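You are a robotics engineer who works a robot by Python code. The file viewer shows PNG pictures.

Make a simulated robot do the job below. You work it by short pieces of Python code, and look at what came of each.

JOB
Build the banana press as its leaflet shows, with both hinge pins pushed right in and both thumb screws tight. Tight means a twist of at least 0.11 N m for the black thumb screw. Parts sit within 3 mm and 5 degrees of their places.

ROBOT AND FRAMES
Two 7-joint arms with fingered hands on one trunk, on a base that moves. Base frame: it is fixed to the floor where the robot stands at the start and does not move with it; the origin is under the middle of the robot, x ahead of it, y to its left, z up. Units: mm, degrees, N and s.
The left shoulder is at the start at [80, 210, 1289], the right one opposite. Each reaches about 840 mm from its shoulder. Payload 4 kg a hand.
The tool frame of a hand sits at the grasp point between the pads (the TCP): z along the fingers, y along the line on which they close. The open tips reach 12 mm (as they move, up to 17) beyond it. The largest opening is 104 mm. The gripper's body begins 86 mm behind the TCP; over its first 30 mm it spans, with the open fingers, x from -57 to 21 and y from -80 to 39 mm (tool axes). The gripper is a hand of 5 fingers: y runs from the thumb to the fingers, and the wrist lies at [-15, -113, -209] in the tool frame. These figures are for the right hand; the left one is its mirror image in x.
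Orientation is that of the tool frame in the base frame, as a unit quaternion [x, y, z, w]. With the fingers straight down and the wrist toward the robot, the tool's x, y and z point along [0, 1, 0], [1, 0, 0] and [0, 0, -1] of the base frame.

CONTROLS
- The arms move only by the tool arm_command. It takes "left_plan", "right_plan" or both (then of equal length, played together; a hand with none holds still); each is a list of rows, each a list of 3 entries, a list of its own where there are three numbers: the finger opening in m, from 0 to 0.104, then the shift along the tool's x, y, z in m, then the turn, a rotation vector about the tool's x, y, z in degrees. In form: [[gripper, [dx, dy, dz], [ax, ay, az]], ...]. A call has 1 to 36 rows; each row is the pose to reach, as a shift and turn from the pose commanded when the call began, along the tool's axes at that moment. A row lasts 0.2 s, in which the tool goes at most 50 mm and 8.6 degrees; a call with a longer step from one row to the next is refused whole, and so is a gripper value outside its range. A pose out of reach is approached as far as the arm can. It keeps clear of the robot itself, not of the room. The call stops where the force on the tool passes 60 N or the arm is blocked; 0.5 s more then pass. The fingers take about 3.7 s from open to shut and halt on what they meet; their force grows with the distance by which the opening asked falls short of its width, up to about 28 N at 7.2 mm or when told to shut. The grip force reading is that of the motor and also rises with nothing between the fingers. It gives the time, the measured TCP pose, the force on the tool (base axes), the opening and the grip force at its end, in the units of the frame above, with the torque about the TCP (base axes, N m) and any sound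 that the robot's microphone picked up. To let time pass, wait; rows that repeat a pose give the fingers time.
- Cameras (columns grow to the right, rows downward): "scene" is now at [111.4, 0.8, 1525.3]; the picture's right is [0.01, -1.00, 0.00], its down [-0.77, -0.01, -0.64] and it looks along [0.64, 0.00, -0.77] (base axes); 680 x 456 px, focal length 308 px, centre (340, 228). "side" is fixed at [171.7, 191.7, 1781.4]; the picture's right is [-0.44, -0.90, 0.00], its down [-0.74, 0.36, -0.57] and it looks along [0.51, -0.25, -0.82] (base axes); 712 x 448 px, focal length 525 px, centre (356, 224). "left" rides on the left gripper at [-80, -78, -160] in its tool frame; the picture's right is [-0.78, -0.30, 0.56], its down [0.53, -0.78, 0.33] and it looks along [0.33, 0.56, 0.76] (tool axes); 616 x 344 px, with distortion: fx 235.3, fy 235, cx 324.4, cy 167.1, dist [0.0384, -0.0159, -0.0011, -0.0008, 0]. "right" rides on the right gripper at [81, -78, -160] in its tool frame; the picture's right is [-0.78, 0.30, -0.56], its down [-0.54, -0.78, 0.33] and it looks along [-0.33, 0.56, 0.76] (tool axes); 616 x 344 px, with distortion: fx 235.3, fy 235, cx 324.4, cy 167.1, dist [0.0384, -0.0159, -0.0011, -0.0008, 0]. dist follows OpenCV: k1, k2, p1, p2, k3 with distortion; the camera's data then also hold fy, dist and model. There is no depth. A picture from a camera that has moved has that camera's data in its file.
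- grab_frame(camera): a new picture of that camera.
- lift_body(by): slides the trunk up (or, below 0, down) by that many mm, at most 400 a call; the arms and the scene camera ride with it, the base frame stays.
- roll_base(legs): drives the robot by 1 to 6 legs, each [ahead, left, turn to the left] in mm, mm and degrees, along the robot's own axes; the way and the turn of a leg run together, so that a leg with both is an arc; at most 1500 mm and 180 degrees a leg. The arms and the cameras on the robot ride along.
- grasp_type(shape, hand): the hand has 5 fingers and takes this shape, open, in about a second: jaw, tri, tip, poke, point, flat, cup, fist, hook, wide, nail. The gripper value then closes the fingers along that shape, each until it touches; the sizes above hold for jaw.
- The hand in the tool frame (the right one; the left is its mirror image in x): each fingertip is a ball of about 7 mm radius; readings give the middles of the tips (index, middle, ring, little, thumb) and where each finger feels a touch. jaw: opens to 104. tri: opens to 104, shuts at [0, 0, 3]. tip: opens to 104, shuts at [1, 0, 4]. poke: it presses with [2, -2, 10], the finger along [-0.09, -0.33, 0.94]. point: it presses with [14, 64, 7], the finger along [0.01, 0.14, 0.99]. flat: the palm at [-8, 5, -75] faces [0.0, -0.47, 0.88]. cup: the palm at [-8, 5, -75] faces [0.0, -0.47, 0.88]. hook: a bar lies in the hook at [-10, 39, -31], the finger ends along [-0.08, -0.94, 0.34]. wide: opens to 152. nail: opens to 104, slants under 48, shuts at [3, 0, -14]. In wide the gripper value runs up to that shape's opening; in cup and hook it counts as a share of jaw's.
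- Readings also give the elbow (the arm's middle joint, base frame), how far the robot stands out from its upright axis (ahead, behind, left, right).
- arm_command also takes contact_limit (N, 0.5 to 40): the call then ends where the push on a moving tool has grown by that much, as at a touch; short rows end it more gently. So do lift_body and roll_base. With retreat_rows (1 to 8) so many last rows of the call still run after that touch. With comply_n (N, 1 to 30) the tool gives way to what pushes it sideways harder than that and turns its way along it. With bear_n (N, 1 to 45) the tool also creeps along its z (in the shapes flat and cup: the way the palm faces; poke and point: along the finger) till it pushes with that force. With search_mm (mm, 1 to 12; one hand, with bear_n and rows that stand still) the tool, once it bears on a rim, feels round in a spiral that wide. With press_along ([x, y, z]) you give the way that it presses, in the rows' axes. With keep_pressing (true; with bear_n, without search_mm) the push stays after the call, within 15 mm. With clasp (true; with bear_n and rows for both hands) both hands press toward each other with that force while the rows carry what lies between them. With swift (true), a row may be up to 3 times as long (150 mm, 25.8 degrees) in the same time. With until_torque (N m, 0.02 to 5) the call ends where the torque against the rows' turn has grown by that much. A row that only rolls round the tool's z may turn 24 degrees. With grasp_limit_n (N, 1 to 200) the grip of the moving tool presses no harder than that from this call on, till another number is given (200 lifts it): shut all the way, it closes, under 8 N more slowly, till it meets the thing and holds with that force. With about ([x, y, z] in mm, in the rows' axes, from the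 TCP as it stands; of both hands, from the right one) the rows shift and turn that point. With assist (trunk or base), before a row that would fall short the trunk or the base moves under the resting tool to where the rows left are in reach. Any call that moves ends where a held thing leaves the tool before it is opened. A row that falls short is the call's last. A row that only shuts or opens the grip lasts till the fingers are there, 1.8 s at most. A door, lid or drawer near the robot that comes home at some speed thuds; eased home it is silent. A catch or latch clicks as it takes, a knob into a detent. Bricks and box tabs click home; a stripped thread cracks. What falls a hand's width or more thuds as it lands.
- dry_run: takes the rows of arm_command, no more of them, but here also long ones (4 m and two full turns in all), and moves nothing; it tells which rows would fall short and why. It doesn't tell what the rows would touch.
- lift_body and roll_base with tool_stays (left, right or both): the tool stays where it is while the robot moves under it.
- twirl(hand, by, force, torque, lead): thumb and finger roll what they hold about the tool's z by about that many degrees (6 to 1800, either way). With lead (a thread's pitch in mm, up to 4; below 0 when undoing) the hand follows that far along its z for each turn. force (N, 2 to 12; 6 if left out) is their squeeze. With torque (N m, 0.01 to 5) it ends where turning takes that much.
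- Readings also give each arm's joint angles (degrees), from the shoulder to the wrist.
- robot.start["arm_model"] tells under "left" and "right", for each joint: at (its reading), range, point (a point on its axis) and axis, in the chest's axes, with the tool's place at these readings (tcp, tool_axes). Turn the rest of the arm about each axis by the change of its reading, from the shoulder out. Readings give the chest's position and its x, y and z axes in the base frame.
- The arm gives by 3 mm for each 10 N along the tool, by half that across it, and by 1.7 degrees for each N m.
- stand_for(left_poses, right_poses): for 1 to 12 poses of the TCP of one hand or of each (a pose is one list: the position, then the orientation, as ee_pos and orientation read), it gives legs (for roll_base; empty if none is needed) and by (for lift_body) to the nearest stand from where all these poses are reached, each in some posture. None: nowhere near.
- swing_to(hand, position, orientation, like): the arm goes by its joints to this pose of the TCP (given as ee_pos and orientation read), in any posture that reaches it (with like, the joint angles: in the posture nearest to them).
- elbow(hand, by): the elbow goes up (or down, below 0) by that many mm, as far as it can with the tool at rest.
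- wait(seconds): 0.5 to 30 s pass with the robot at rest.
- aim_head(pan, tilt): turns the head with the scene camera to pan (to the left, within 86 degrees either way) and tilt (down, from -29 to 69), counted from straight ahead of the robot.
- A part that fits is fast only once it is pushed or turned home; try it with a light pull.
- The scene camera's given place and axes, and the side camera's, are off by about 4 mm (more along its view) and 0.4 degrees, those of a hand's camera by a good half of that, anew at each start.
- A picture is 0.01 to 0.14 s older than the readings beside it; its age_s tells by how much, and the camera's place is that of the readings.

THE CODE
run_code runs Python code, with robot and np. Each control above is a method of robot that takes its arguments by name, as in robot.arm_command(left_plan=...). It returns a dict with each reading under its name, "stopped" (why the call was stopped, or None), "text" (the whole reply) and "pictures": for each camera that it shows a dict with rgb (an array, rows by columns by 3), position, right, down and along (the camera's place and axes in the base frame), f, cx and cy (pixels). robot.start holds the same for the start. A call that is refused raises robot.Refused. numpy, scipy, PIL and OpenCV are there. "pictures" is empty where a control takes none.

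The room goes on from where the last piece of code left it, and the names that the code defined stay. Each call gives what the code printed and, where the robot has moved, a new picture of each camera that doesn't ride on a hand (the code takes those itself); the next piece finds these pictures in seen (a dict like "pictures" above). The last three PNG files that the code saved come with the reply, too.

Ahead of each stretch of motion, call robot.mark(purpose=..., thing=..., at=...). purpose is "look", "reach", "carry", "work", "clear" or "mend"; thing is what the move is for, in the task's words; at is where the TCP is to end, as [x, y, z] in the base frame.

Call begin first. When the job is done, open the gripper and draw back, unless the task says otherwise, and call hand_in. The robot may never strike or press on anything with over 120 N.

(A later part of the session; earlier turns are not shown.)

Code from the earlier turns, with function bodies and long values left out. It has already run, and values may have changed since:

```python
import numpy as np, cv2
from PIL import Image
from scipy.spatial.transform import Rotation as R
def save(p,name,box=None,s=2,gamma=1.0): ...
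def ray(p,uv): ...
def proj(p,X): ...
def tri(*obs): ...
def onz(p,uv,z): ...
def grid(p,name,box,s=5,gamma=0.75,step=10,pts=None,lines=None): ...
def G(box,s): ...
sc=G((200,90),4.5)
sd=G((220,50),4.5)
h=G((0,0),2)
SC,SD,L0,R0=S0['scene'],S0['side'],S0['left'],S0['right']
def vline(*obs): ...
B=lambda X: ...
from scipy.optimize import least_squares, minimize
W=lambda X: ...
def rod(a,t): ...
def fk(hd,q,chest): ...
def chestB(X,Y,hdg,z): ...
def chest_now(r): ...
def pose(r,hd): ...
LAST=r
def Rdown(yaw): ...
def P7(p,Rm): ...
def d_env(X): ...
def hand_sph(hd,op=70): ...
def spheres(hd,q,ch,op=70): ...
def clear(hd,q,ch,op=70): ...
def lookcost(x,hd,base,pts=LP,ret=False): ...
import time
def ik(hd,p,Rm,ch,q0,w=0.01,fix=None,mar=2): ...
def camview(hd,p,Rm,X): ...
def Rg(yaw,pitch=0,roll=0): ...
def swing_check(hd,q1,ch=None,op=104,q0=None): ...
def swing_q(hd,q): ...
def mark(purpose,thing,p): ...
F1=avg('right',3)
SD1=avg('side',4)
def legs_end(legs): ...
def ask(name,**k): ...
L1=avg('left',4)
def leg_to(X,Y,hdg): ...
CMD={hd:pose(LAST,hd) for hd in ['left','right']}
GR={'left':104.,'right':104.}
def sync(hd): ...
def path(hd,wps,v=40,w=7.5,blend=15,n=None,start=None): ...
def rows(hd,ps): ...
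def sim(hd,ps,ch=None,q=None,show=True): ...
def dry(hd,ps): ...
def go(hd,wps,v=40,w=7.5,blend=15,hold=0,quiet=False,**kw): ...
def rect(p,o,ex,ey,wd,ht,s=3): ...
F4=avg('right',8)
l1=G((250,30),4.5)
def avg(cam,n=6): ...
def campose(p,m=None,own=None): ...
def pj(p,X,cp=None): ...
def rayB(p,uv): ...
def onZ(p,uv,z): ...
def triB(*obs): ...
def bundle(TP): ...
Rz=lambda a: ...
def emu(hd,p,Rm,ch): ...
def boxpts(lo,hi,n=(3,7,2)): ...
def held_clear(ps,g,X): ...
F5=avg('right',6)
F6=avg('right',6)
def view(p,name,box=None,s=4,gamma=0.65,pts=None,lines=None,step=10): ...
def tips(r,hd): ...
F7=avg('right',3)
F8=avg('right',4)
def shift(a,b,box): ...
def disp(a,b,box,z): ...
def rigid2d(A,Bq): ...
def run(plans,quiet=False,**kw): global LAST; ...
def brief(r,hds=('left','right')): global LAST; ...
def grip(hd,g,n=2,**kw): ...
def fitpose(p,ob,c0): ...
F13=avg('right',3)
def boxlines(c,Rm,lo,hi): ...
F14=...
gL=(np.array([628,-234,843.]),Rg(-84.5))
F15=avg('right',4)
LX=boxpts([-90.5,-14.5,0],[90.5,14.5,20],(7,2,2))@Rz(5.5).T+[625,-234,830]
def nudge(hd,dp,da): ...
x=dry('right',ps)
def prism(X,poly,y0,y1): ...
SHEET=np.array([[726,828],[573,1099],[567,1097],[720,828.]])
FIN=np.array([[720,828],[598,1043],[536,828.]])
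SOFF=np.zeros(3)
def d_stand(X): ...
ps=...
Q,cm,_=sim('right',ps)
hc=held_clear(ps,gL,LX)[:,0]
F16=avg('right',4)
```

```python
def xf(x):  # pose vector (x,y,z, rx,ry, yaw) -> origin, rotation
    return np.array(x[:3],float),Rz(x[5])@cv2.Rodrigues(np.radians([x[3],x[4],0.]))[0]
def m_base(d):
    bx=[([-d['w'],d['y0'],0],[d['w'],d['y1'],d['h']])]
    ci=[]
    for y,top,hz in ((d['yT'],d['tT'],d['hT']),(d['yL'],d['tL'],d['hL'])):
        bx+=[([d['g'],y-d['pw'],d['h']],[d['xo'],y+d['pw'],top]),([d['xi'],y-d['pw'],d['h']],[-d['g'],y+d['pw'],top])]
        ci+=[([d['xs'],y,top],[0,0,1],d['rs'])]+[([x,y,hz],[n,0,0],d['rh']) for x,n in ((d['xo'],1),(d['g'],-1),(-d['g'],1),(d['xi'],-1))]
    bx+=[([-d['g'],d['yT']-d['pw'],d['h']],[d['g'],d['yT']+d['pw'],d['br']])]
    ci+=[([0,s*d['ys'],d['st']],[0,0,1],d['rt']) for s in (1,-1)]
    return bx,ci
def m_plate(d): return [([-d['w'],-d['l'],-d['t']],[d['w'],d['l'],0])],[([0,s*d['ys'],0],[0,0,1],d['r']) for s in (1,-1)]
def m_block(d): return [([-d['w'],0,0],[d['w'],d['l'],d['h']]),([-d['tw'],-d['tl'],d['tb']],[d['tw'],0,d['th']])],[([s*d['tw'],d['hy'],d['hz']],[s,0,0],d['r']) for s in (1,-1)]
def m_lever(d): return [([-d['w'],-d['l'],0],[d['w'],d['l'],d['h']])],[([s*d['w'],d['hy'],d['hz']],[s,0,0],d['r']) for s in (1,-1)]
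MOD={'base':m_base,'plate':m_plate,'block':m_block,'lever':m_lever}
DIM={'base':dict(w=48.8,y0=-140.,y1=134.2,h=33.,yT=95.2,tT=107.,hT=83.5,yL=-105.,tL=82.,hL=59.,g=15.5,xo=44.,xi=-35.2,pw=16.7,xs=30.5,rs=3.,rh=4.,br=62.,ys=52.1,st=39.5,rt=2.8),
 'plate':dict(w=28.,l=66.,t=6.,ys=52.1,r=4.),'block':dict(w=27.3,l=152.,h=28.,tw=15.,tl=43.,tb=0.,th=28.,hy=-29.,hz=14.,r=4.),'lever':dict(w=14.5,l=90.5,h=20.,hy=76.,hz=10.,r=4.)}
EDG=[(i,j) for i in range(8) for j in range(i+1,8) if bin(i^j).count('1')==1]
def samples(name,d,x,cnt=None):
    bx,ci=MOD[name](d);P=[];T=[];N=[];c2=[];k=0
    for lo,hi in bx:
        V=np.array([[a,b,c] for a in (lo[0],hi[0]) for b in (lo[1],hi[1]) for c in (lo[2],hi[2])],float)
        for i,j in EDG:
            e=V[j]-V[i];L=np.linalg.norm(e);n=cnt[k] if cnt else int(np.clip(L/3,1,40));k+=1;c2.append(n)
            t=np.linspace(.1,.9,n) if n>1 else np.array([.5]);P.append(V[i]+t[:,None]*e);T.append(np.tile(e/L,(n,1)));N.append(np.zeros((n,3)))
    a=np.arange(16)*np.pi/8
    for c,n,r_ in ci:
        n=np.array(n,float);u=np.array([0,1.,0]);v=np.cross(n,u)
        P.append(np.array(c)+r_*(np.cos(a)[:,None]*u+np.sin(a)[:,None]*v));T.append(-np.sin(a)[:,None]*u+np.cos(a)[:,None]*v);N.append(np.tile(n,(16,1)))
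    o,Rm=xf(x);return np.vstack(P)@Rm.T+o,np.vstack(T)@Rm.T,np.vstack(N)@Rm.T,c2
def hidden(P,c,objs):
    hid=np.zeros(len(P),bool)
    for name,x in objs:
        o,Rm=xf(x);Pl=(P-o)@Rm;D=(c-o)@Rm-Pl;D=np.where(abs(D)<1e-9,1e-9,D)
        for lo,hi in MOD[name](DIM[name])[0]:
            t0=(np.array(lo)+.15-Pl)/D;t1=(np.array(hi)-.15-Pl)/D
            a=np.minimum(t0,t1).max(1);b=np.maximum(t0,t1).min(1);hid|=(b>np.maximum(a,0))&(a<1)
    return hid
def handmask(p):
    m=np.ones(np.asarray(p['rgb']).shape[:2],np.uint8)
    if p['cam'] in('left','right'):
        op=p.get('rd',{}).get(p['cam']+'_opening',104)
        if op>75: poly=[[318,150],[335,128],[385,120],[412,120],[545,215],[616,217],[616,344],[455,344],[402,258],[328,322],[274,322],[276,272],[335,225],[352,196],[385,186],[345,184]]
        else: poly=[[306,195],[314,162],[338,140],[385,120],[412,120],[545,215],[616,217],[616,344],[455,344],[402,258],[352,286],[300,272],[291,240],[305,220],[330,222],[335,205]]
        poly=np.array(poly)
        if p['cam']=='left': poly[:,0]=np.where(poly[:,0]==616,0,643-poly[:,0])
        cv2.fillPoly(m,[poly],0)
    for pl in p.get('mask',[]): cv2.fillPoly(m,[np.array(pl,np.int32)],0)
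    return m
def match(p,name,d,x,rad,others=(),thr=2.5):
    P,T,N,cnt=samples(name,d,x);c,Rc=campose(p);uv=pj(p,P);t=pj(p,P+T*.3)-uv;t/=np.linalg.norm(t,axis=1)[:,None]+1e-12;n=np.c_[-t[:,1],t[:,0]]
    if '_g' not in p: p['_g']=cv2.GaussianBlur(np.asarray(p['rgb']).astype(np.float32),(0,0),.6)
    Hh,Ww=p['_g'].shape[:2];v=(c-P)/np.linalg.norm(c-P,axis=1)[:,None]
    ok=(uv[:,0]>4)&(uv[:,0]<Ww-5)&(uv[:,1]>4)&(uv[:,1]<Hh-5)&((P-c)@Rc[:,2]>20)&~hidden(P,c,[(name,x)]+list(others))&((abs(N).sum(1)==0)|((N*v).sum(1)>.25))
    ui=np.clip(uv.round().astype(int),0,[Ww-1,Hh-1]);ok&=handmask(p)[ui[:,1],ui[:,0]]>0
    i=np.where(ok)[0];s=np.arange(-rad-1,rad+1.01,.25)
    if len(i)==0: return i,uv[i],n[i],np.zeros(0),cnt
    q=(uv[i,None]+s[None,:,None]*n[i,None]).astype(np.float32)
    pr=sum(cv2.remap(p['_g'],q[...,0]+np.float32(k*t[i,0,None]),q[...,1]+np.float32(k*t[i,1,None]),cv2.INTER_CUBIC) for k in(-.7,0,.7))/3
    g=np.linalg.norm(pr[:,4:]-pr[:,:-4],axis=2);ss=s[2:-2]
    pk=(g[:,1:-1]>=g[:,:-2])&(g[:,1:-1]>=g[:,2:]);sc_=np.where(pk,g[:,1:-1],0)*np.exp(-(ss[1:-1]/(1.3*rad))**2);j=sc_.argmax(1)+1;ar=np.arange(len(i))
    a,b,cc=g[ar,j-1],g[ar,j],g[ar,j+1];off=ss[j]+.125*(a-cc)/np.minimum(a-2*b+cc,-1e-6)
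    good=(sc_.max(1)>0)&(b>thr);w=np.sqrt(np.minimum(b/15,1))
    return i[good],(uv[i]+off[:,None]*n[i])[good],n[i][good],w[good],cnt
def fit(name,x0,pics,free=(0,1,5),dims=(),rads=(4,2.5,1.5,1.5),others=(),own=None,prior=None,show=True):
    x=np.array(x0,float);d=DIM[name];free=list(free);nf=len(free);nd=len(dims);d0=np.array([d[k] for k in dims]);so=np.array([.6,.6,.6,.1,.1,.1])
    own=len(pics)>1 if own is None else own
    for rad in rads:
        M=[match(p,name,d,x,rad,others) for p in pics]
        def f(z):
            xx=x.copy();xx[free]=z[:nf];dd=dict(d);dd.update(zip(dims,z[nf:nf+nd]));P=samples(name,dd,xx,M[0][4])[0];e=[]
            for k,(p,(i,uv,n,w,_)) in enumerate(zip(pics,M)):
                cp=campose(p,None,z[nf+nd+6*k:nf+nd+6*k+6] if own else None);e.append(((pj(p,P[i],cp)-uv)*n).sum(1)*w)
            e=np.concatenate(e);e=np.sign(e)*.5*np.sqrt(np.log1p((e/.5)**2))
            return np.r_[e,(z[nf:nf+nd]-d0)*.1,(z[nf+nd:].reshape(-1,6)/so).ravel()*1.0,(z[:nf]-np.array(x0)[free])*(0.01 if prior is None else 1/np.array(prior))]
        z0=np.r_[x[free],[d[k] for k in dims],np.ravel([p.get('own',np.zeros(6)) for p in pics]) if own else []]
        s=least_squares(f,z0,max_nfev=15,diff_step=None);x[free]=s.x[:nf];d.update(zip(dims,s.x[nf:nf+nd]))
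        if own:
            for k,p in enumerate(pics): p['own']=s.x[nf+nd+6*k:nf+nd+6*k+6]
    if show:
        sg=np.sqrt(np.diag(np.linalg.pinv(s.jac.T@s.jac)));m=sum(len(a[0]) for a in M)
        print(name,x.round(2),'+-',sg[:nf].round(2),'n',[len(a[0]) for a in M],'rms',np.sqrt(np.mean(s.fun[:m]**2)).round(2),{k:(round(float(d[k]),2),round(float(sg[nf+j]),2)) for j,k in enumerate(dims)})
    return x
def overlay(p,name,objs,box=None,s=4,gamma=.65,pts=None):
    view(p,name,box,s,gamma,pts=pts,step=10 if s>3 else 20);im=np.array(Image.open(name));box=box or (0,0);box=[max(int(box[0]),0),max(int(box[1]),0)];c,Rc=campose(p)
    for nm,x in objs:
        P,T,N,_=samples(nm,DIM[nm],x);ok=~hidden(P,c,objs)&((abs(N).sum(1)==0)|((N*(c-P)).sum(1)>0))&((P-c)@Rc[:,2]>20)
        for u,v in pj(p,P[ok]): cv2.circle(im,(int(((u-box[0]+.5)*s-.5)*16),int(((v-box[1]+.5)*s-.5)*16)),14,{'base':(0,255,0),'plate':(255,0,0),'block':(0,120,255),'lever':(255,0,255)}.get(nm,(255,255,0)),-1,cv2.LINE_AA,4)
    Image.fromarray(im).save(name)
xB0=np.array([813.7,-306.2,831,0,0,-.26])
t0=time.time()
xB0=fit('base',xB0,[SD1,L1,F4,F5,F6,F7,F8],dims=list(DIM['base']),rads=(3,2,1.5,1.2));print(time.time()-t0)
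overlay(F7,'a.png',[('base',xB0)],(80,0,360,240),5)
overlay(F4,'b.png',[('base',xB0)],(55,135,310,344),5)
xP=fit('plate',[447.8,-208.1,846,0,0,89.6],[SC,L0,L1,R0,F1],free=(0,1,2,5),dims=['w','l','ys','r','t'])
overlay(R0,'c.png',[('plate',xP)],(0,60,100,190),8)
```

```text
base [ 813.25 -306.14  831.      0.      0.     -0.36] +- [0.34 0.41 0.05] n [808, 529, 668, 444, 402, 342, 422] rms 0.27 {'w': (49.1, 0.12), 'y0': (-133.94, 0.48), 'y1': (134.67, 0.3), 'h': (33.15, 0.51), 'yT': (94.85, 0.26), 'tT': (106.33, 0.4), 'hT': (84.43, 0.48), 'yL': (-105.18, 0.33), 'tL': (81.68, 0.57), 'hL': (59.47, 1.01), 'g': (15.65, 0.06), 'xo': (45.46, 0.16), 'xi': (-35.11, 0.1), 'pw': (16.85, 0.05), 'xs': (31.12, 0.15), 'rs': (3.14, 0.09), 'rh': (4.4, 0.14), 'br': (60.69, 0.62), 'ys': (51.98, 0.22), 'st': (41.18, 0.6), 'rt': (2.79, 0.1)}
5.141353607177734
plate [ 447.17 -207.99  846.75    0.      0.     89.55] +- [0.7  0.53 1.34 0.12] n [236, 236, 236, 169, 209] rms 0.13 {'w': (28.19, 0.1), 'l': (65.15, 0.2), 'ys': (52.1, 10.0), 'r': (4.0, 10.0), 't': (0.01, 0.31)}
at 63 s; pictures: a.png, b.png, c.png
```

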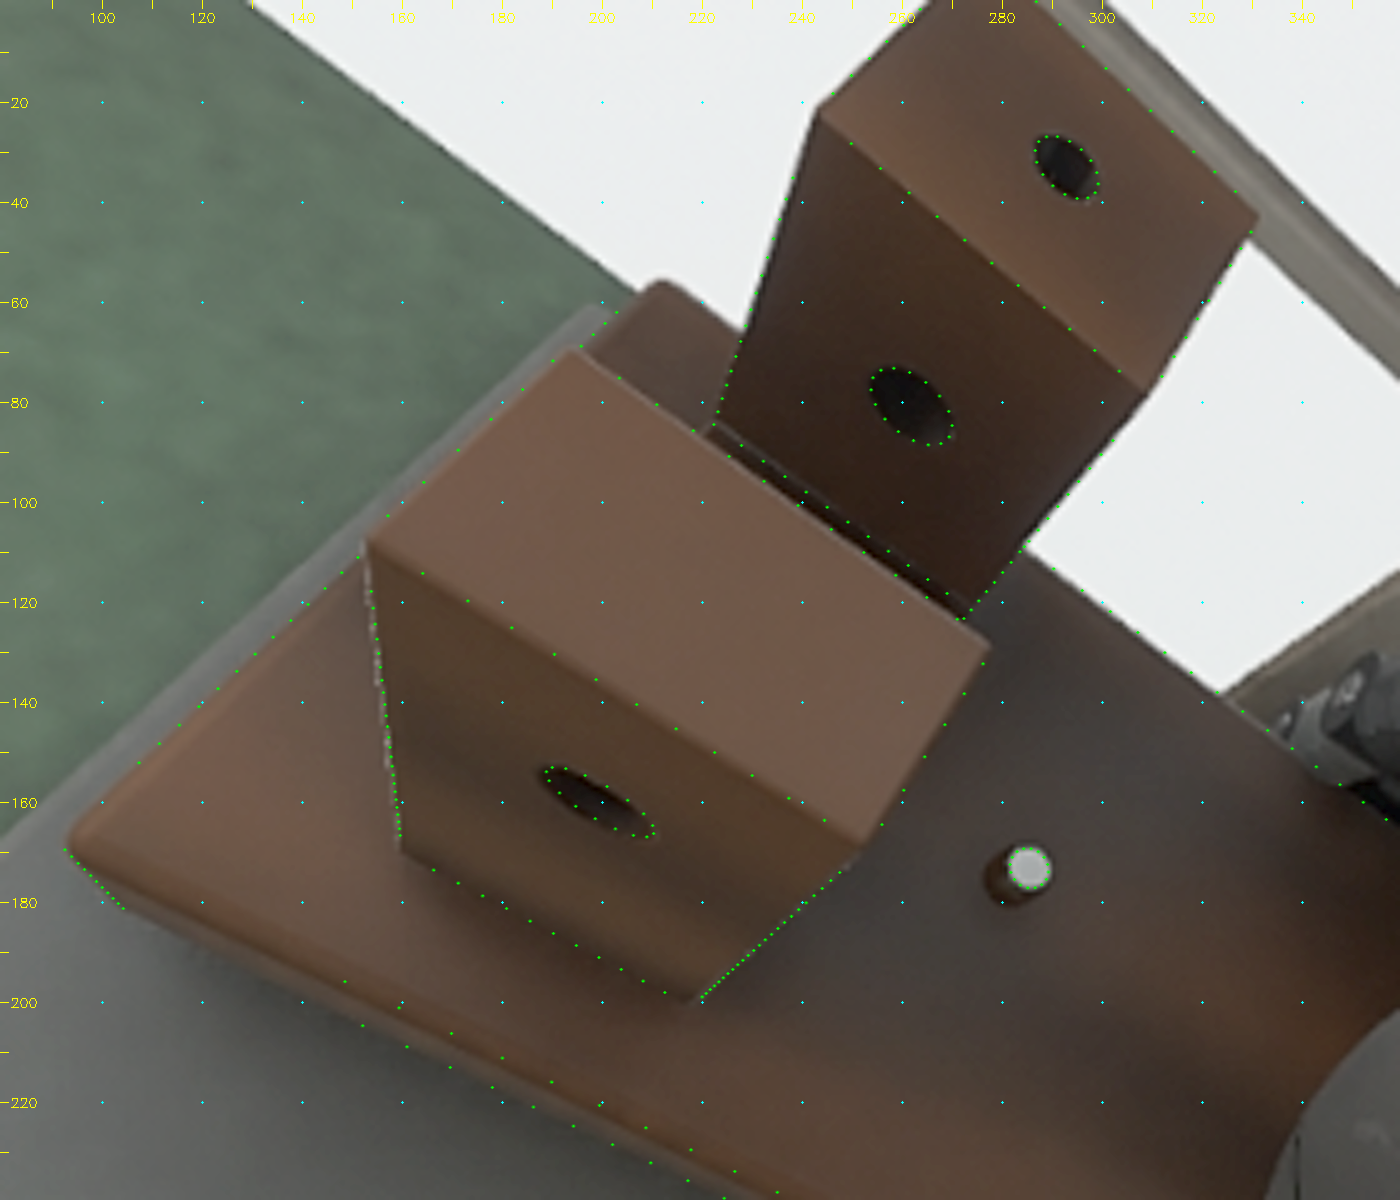

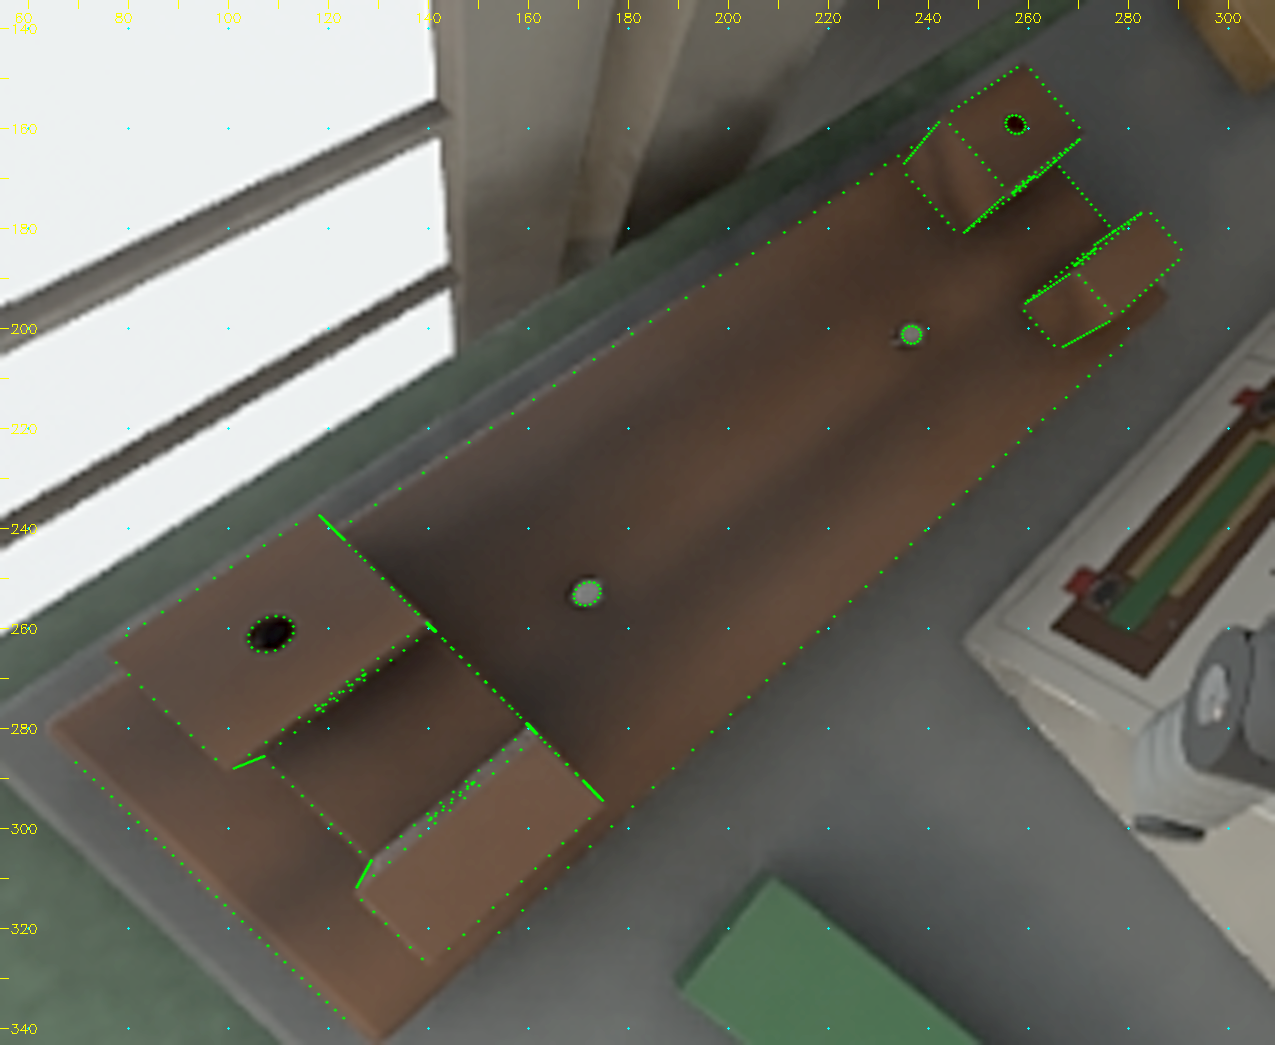

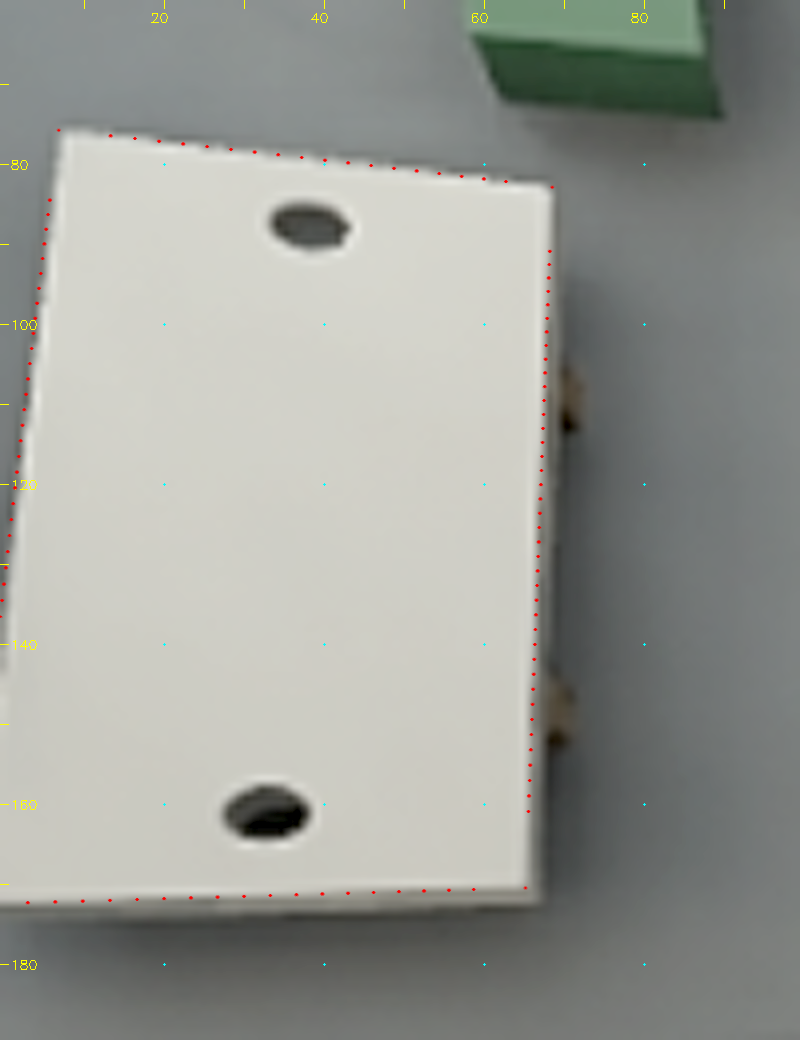

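```python
def m_plate(d): return [([-d['w'],-d['l'],-.35],[d['w'],d['l'],0])],[([0,d['ys'],0],[0,0,1],d['r']),([0,-d['ys2'],0],[0,0,1],d['r2'])]
MOD['plate']=m_plate;DIM['plate'].update(r2=4.,ys2=52.1)
xP=fit('plate',xP,[SC,L0,L1,R0,F1],free=(0,1,2,5),dims=['w','l','ys','ys2','r','r2'],rads=(1.5,1.2,1))
e=G((0,60),8);print('thickness',[onZ(R0,e(300,910),z)[0].round(1) for z in (846.7,840.7,838.7,836.7)],xP[0]-DIM['plate']['l'])
SD7=avg('side',4);SC7=avg('scene',4)
xB=fit('base',[804,-302,831,0,0,1.0],[F13,F14,F15,SD7],rads=(5,3,2,1.5))
xP1=xP+[-6.3,-1.5,0,0,0,.5]
gP=(np.array([xP1[0]+2.5,xP1[1],847.5]),Rg(xP1[5]-180))
ps=path('right',[(CMD['right'][0]+[0,2,35],None),([438,-300,895],Rg(-106),60),(gP[0]+[0,0,45],gP[1],76)],v=32);Q,cm,_=sim('right',ps);x=dry('right',ps)
```

```text
plate [ 447.13 -207.98  847.02    0.      0.     89.57] +- [0.7  0.53 1.33 0.11] n [268, 268, 268, 201, 196] rms 0.14 {'w': (28.17, 0.1), 'l': (65.13, 0.2), 'ys': (52.01, 0.31), 'ys2': (52.09, 0.35), 'r': (4.04, 0.19), 'r2': (4.07, 0.22)}
thickness [np.float64(379.5), np.float64(381.6), np.float64(382.3), np.float64(383.0)] 382.00294619473107
base [ 802.46 -302.25  831.      0.      0.      0.71] +- [0.39 0.37 0.06] n [301, 312, 370, 818] rms 0.33 {}
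sim rows 8 err 0.0 clear(stand,wall,rwall,bench) [ 12. 323. 376.  18.] q end [-52.  62. 115. 115. -87. -62.  64.]
dry: every row is in reach
right fingertips at the last pose, as now bent (base frame): [[503.0, 83.0, 889.0], [489.0, 73.0, 889.0], [477.0, 62.0, 891.0], [466.0, 52.0, 904.0], [460.0, 129.0, 890.0]]
at 63 s; pictures: scene, side
```

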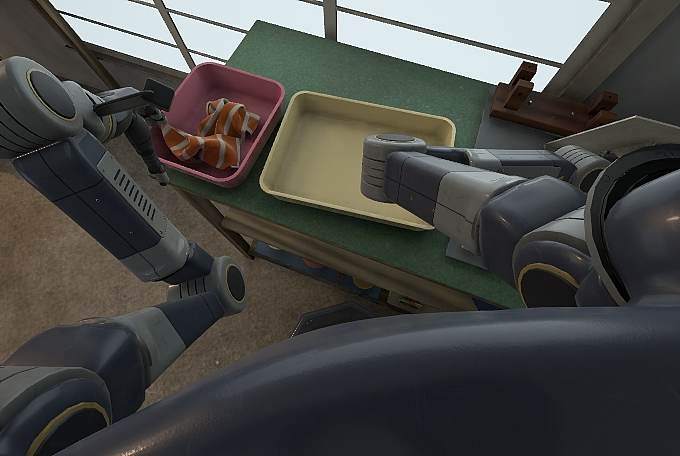

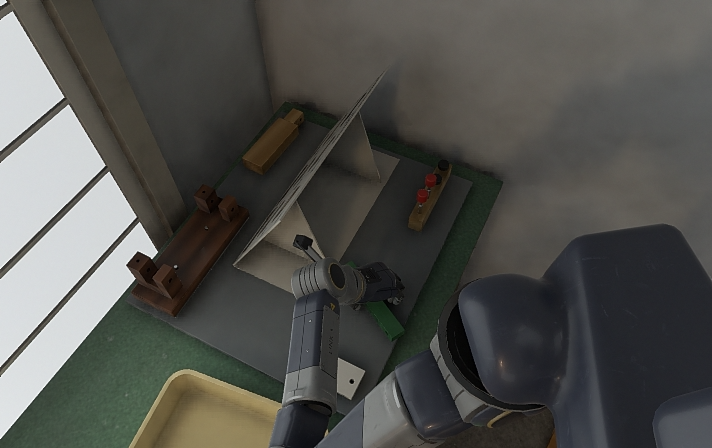

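```python
ps=path('right',[(CMD['right'][0]+[-1,1,24],None),([428,-310,885],Rg(-108),70),(gP[0]+[0,0,42],gP[1],100)],v=32,blend=8);Q,cm,_=sim('right',ps)
mark('reach','white plate',gP[0])
r=run({'right':ps})
r=robot.grasp_type(shape='tri',hand='right');brief(r,['right']);GR['right']=104;print(r['right_fingertips'])
F17=avg('right',4)
xP1=fit('plate',xP1,[F17],rads=(5,3,2,1.5))
overlay(F17,'a.png',[('plate',xP1)],None,2.2,pts=tips(LAST,'right'))
```

```text
sim rows 7 err 0.1 clear(stand,wall,rwall,bench) [ 20. 323. 376.  19.] q end [-51.  63. 116. 115. -87. -61.  65.]
  off right [ 0.5 -0.8  0.6] [ 0.1 -0.1 -0.4]
t 65.0 stopped: None | chest [  18.9  -50.5 1265.9] 36.1
  right [ 443.8 -210.3  890.1] F [-0.2  0.9  0.1] T [0.01 0.02 0.01] op 101.2 gf 0.1 q [-52.  62. 116. 115. -86. -62.  64.] elb [ 197.   95. 1134.]
t 65.9 stopped: None | chest [  18.7  -50.3 1265.9] 36.1
  right [ 443.6 -210.4  890.2] F [0.2 0.3 0.1] T [ 0.   -0.01  0.01] op 100.1 gf 0.0 q [-52.  62. 116. 115. -86. -62.  64.] elb [ 197.   95. 1134.]
[[8.5, 58.0, 3.0], [-8.5, 59.1, 4.7], [-24.6, -7.5, -50.1], [-37.1, -8.6, -55.8], [0.0, -59.9, 1.5]]
plate [ 440.34 -209.77  847.02    0.      0.     89.81] +- [0.14 0.13 0.23] n [178] rms 0.4 {}
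at 66 s; pictures: scene, side, a.png
```

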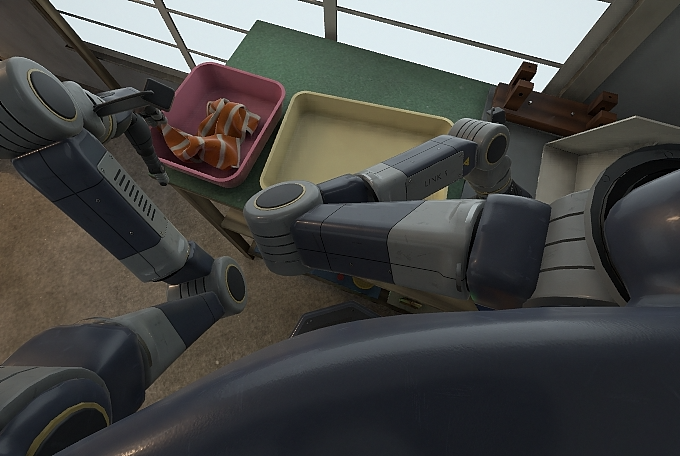

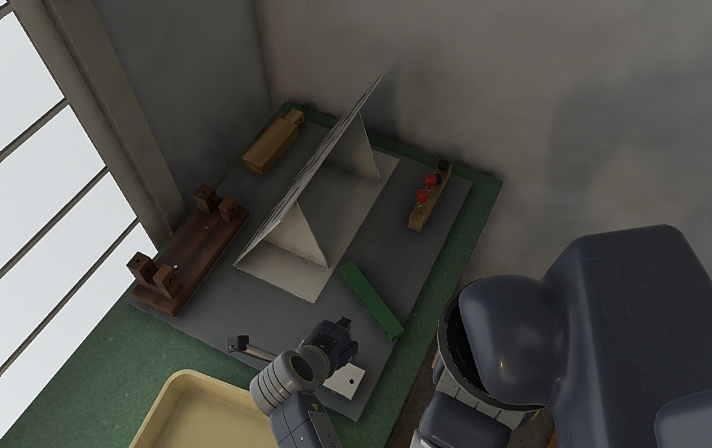

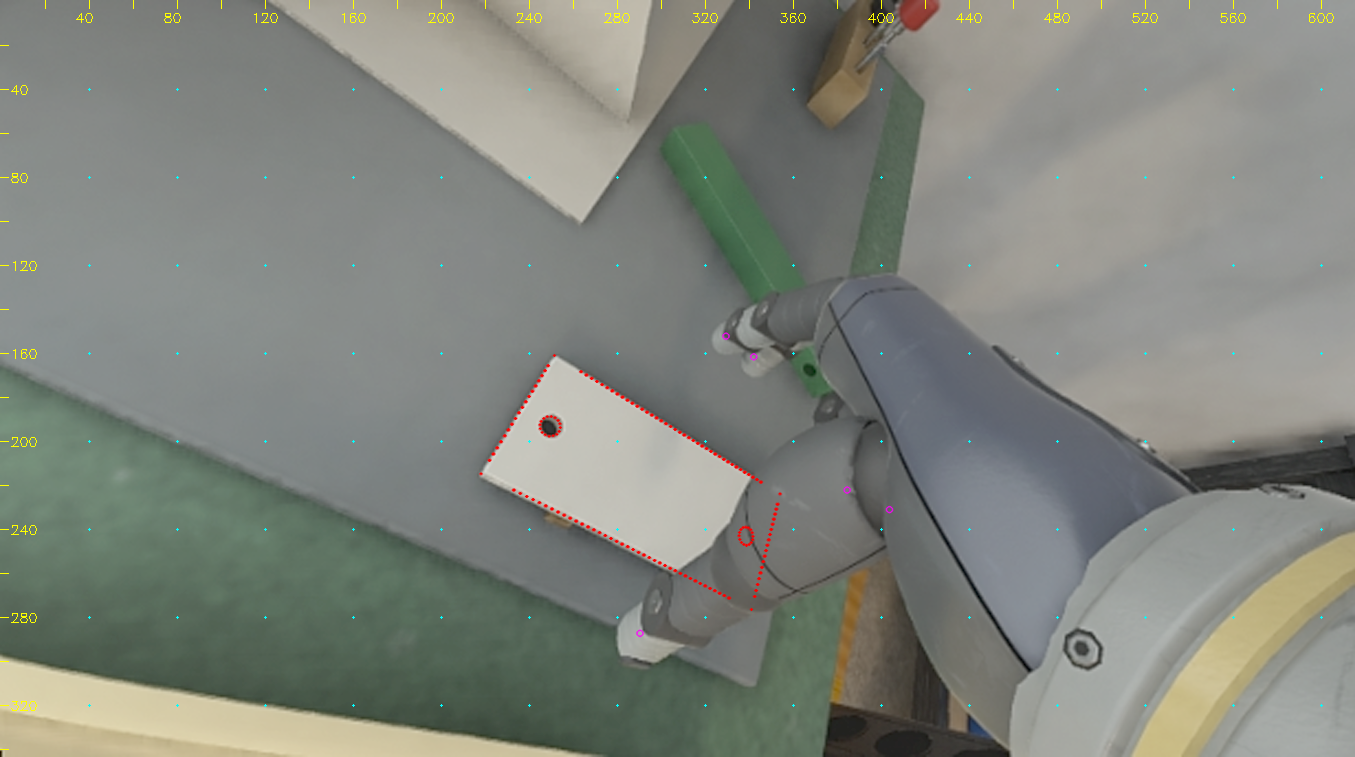

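```python
gP=(np.array([xP1[0],xP1[1]+.4,847.0]),Rg(xP1[5]-180+.3))
r=go('right',[(gP[0]+[0,0,14],gP[1],72),gP],v=14,blend=4)
F18=avg('right',4)
xP1=fit('plate',xP1,[F17,F18],free=(0,1,2,5),rads=(3,2,1.5));print(tips(LAST,'right')[[0,1,4]])
overlay(F18,'a.png',[('plate',xP1)],(200,100,420,320),5,pts=tips(LAST,'right'))
```

```text
off right [ 0.4 -1.   1.9] [ 0.1 -0.1 -0.4]
t 67.4 stopped: None | chest [  18.8  -50.4 1265.9] 36.1
  right [ 440.8 -210.3  848.9] F [0. 0. 1.] T [-0.    0.01 -0.03] op 67.7 gf 0.1 q [-53.  58. 122. 110. -83. -58.  69.] elb [ 195.   85. 1117.]
plate [ 441.6  -206.83  852.17    0.      0.     89.6 ] +- [0.49 0.53 0.67 0.2 ] n [174, 106] rms 0.22 {}
[[ 449.636 -251.691  845.271]
 [ 431.342 -250.492  845.526]
 [ 440.976 -171.043  845.35 ]]
at 67 s; pictures: scene, side, a.png
```

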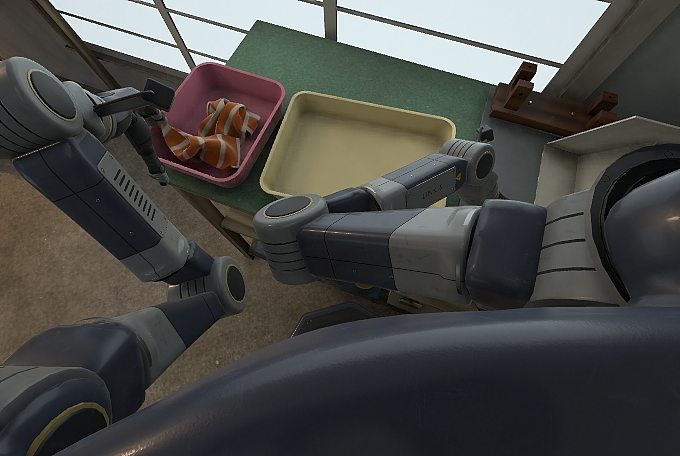

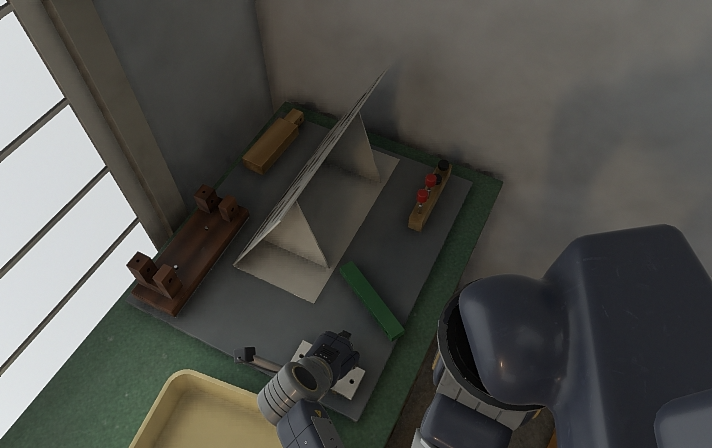

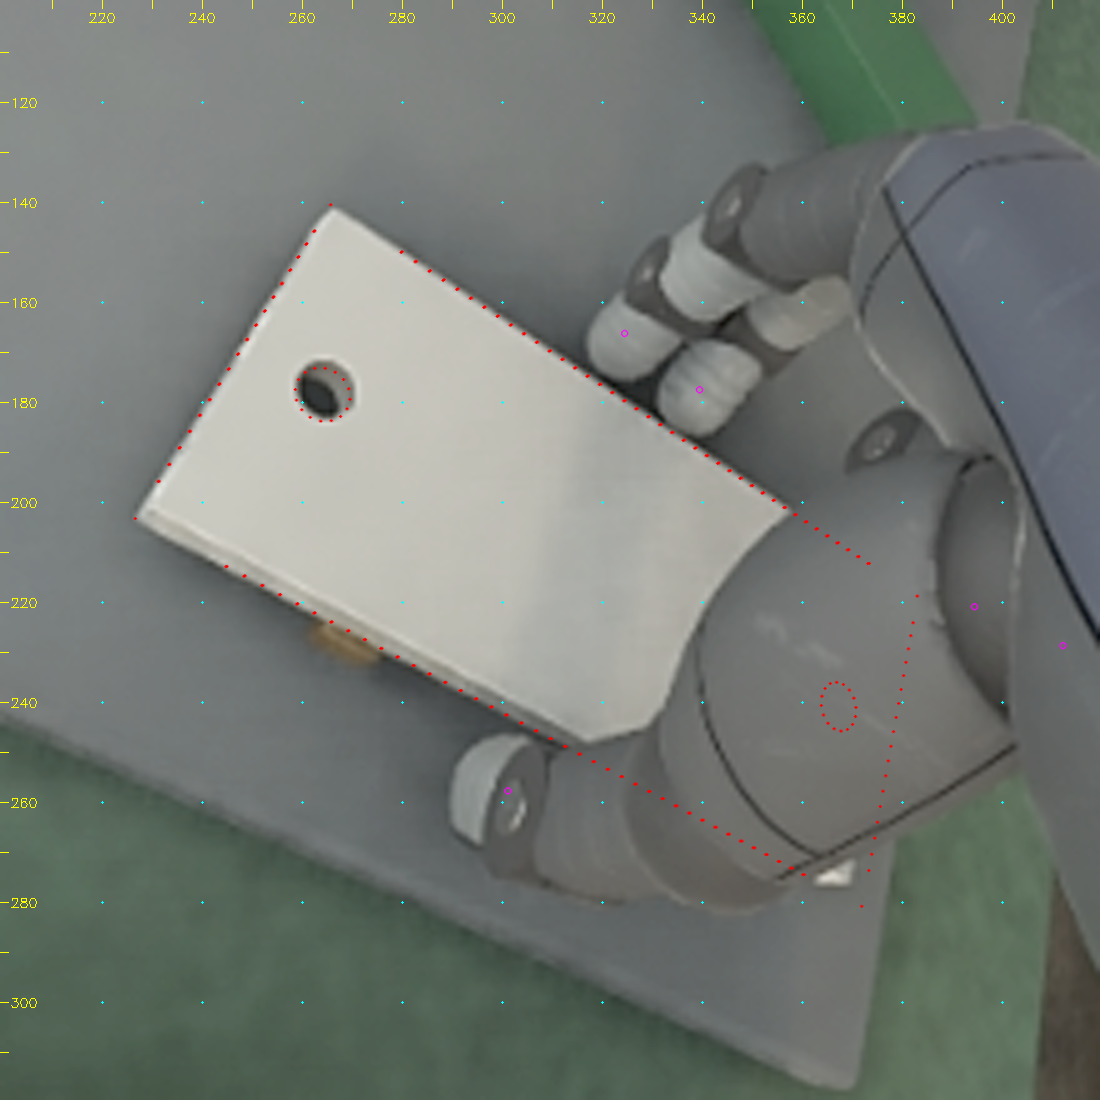

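```python
def m_plate(d): return [([-d['w'],-d['l'],-d['t']],[d['w'],d['l'],0])],[([0,s*d['ys'],0],[0,0,1],d['r']) for s in (1,-1)]
MOD['plate']=m_plate;DIM['plate'].update(t=7.,r=4.4)
_match=match
def match(p,name,d,x,rad,others=(),thr=2.5):
    i,uv,n,w,cnt=_match(p,name,d,x,rad,others,thr)
    if name=='plate' and len(i):   # keep only silhouette edges and hole rims
        P,T,N,_=samples(name,d,x,cnt);o,Rm=xf(x);Pl=(P[i]-o)@Rm;V=(campose(p)[0]-o)@Rm-Pl;lo,hi=MOD[name](d)[0][0]
        nf=((abs(Pl-hi)<1e-4)&(V>0)).sum(1)+((abs(Pl-lo)<1e-4)&(V<0)).sum(1);k=nf==1
        i,uv,n,w=i[k],uv[k],n[k],w[k]
    return i,uv,n,w,cnt
for F in (F17,F18): F['own']=np.zeros(6)
fit('plate',xP,[SC,L0,L1,R0,F1],free=(0,1,2,5),rads=(1,1))
xP1=fit('plate',[440.5,-209.8,848,0,0,89.8],[F17,F18],free=(0,1,2,5),dims=['r','t','w'],rads=(2,1.5,1.2))
overlay(F18,'a.png',[('plate',xP1)],(200,100,420,320),5,pts=tips(LAST,'right'))
```

```text
plate [ 447.46 -208.45  845.92    0.      0.     89.57] +- [0.55 0.54 0.79 0.15] n [152, 152, 152, 86, 107] rms 0.21 {}
plate [ 440.42 -210.56  845.71    0.      0.     89.69] +- [0.69 1.8  3.72 0.26] n [99, 65] rms 0.13 {'r': (4.55, 0.18), 't': (7.9, 1.97), 'w': (28.1, 0.49)}
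at 67 s; pictures: a.png
```

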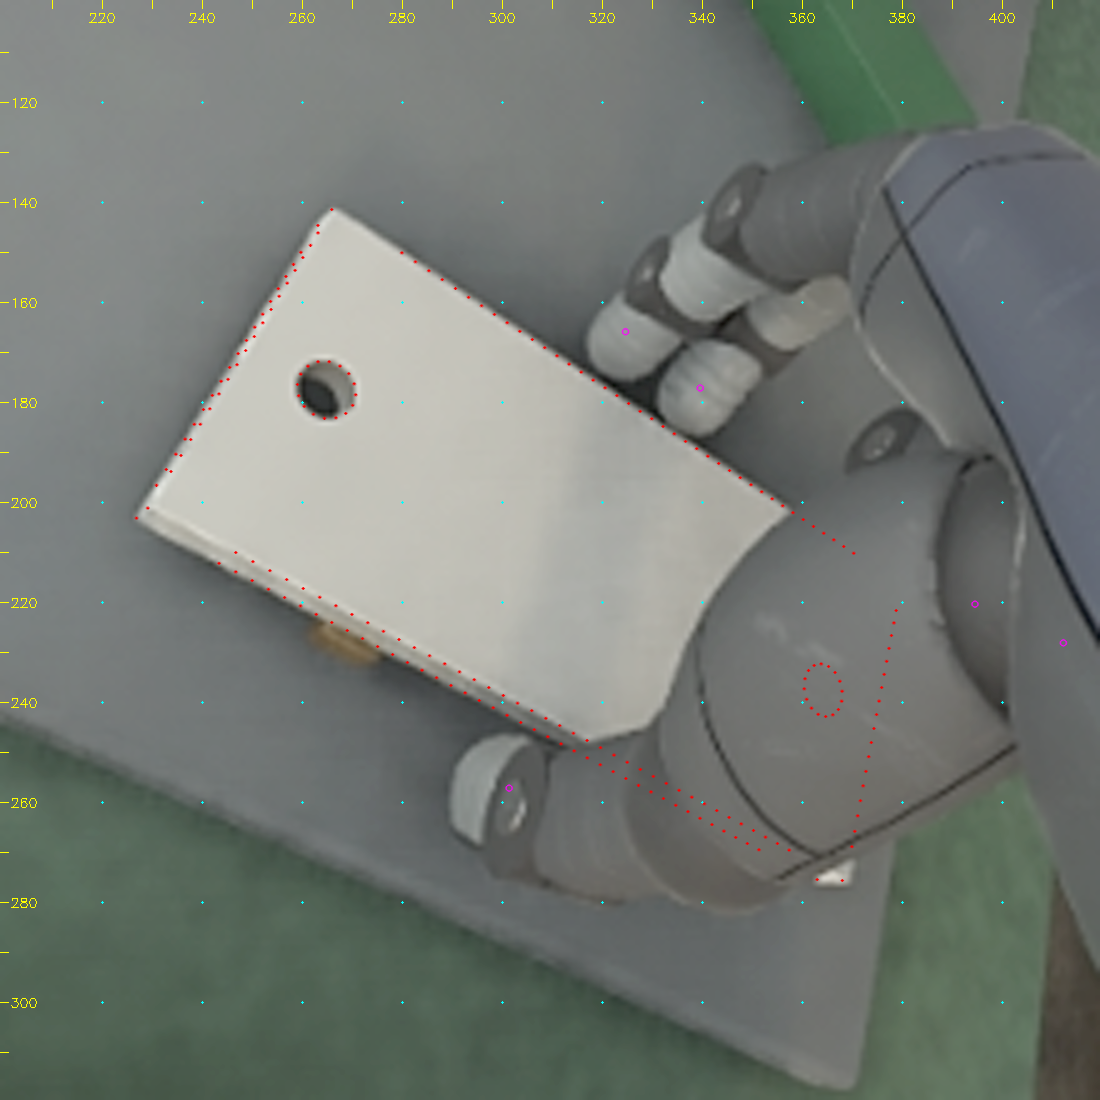

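```python
nudge('right',[.4,-.9,1.2],[.1,-.1,-.4])
gP=(np.array([440.6,-210.4,846.3]),Rg(-90.3))
r=run({'right':[(gP[0],gP[1],66),(gP[0],gP[1],0)]},grasp_limit_n=14);print(r['right_fingertips'])
mark('carry','white plate',[802.5,-302,873])
r=go('right',[(gP[0]+[0,0,22],None),(gP[0]+[25,3,45],None)],v=14)
def relpose(x,p):   # object pose in the camera frame
    o,Rm=xf(x);c,Rc=campose(p);return Rc.T@(o-c),Rc.T@Rm
def tox(o,Rm):
    yaw=np.degrees(np.arctan2(Rm[1,0]-Rm[0,1],Rm[0,0]+Rm[1,1]));rv=np.degrees(R.from_matrix(Rz(-yaw)@Rm).as_rotvec());return np.r_[o,rv[:2],yaw]
def abspose(rel,p):
    c,Rc=campose(p);return tox(c+Rc@rel[0],Rc@rel[1])
F19=avg('right',4)
xg=abspose(relpose(xP1,F18),F19)+[0,0,2.5,0,0,0];print(xg)
xh=fit('plate',xg,[F19],free=range(6),rads=(4,2.5,1.5),prior=[2,2,1.5,2,2,3])
overlay(F19,'a.png',[('plate',xh)],(200,100,420,320),5,pts=tips(LAST,'right'))
```

```text
off right [ 0.5  1.5 -0.2] [ 0.1 -0.1 -0. ]
t 69.3 stopped: None | chest [  18.7  -50.4 1265.9] 36.1
  right [ 441.1 -208.9  846.1] F [-0.1  1.6  0.5] T [-0.    0.01  0.  ] op 48.8 gf 13.9 q [-53.  58. 122. 110. -83. -58.  69.] elb [ 193.   87. 1117.]
   right_touch : [[8.7, 27.4, 4.2], [-7.8, 26.8, 3.9], None, None, [-0.3, -28.7, 3.5]]
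[[9.0, 30.9, 3.7], [-7.7, 31.3, 4.5], [-24.2, -6.7, -60.8], [-36.8, -7.3, -66.6], [0.0, -34.5, 3.8]]
  off right [0.9 2.2 1.1] [ 0.1 -0.  -0. ]
t 70.9 stopped: None | chest [  19.1  -50.3 1265.5] 36.1
  right [ 466.5 -205.2  892.4] F [-0.6  0.6 -0.2] T [-0.03 -0.01  0.02] op 48.7 gf 14.1 q [-48.  62. 112. 112. -89. -63.  65.] elb [ 218.   95. 1133.]
   right_touch : [[8.5, 27.4, 4.7], [-7.4, 27.4, 3.9], None, None, [0.3, -29.1, 2.7]]
[ 465.042 -206.592  892.508    0.116   -0.082   89.689]
plate [ 465.53 -204.89  892.52   -0.66   -0.12   89.52] +- [0.18 0.37 1.14 1.05 1.15 0.39] n [65] rms 0.09 {}
at 71 s; pictures: scene, side, a.png
```

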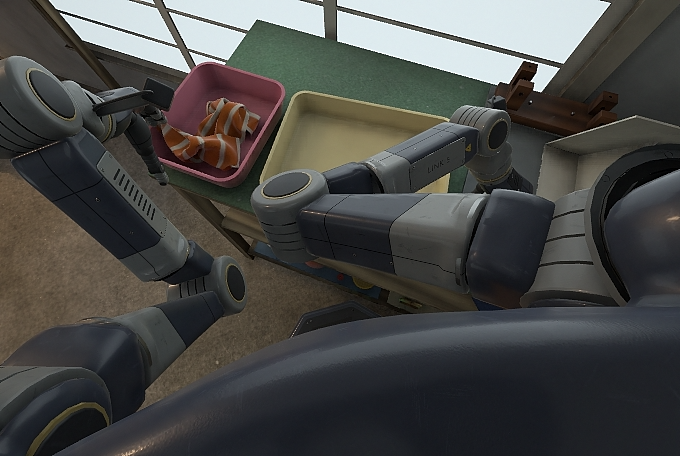

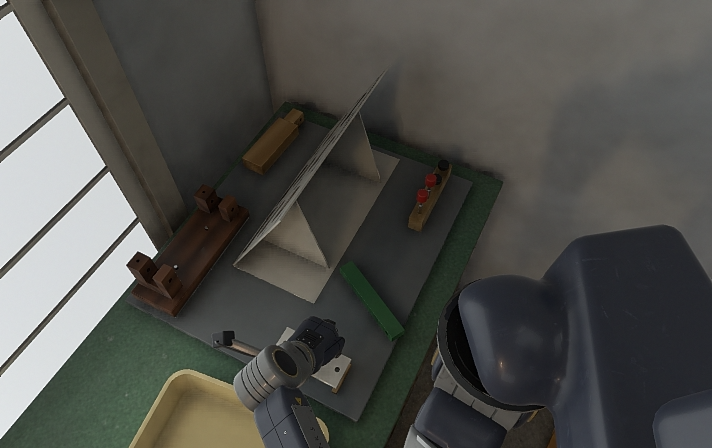

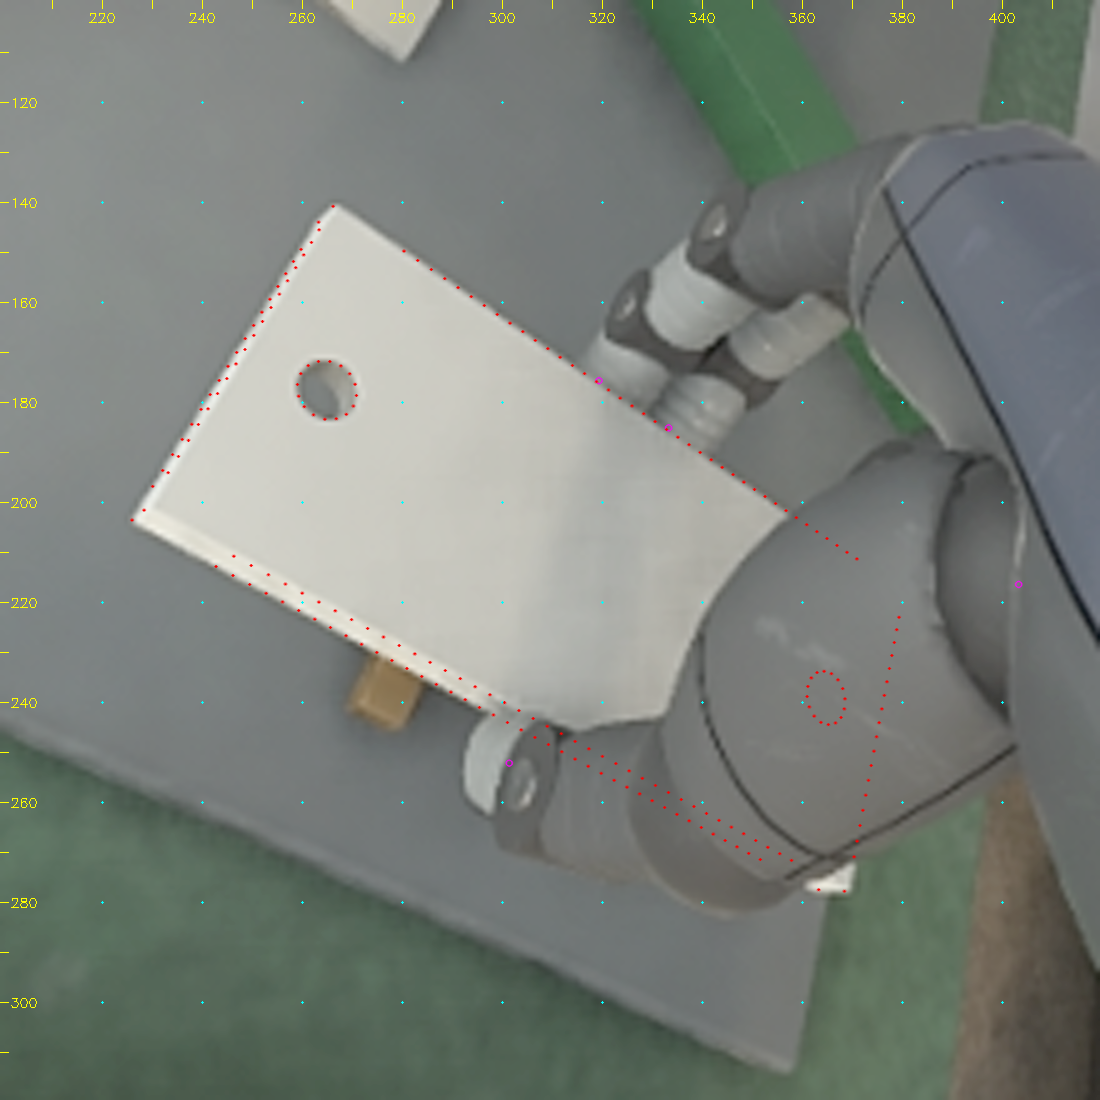

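```python
nudge('right',[.6,1.6,.4],[.1,0,0])
relP=relpose(xh,F19)
PX=boxpts([-66,-29,-8],[66,29,0],(5,3,2))+CMD['right'][0]
tP=np.array([xB[0]+.3,xB[1]+1,890]);g0=CMD['right']
ps=path('right',[([640,-200,965],Rg(-60)),([790,-290,965],Rg(-6)),(tP+[0,-2,50],Rg(xB[5]+.2)),(tP,None)],v=35);Q,cm,_=sim('right',ps);hc=held_clear(ps,g0,PX)[:,0];print(cm[:,0].round(),hc.round())
def d_obj(X,name,x):
    o,Rm=xf(x);Pl=(np.atleast_2d(X)-o)@Rm;ds=[]
    for lo,hi in MOD[name](DIM[name])[0]:
        q=np.maximum(np.array(lo)-Pl,Pl-np.array(hi));ds.append(np.linalg.norm(np.maximum(q,0),axis=1)+np.minimum(q.max(1),0))
    return np.min(ds,0)
Lc=(PX-g0[0])@g0[1];db=np.array([d_obj(p+Lc@Rm.T,'base',xB).min() for p,Rm,_ in ps]);print(db.round())
if cm[:,0].min()>15 and hc.min()>15 and db.min()>8:
    r=run({'right':ps+[ps[-1]]})
    F20=avg('right',5)
    xh=fit('plate',abspose(relP,F20),[F20],free=range(6),rads=(3,2,1.5),prior=[2,2,1,1,1,3])
    xB1=fit('base',xB,[F20],free=(0,1,2,5),rads=(3,2,1.5),others=[('plate',xh)])
    overlay(F20,'a.png',[('plate',xh),('base',xB1)],(110,60,430,344),4.2)
```

```text
sim rows 16 err 0.1 clear(stand,wall,rwall,bench) [ 39.  49. 442.  49.] q end [ 27.  68.  86.  48. -41. -53. -54.]
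[135. 107.  86.  74.  61.  49.  40.  45.  46.  58.  75.  75.  78.  61.  46.  39.] [141. 120. 108. 102.  88.  66.  39.  22.  26.  24.  36.  60.  84.  92.  77.  69.]
[205. 173. 145. 116.  84.  57.  39.  25.  20.  20.  20.  20.  18.  11.  11.  11.]
  off right [-0.2  0.4  0.1] [-0.1  0.1  0.1]
t 75.0 stopped: None | chest [  21.1  -50.3 1265.4] 36.1
  right [ 802.5 -300.9  890.1] F [ 0.3 -0.6 -1.6] T [0.01 0.01 0.02] op 48.8 gf 14.3 q [ 26.  68.  87.  50. -41. -54. -55.] elb [ 475. -109. 1157.]
   right_touch : [[8.1, 27.5, 3.5], [-9.9, 26.1, 4.2], None, None, [0.4, -30.1, 3.0]]
plate [ 800.88 -300.69  890.14   -0.36    0.2  -179.65] +- [0.34 0.19 0.8  0.78 0.8  0.42] n [65] rms 0.23 {}
base [ 802.3  -301.96  830.73    0.      0.      0.66] +- [0.1  0.06 0.18 0.05] n [435] rms 0.32 {}
at 75 s; pictures: scene, side, a.png
```

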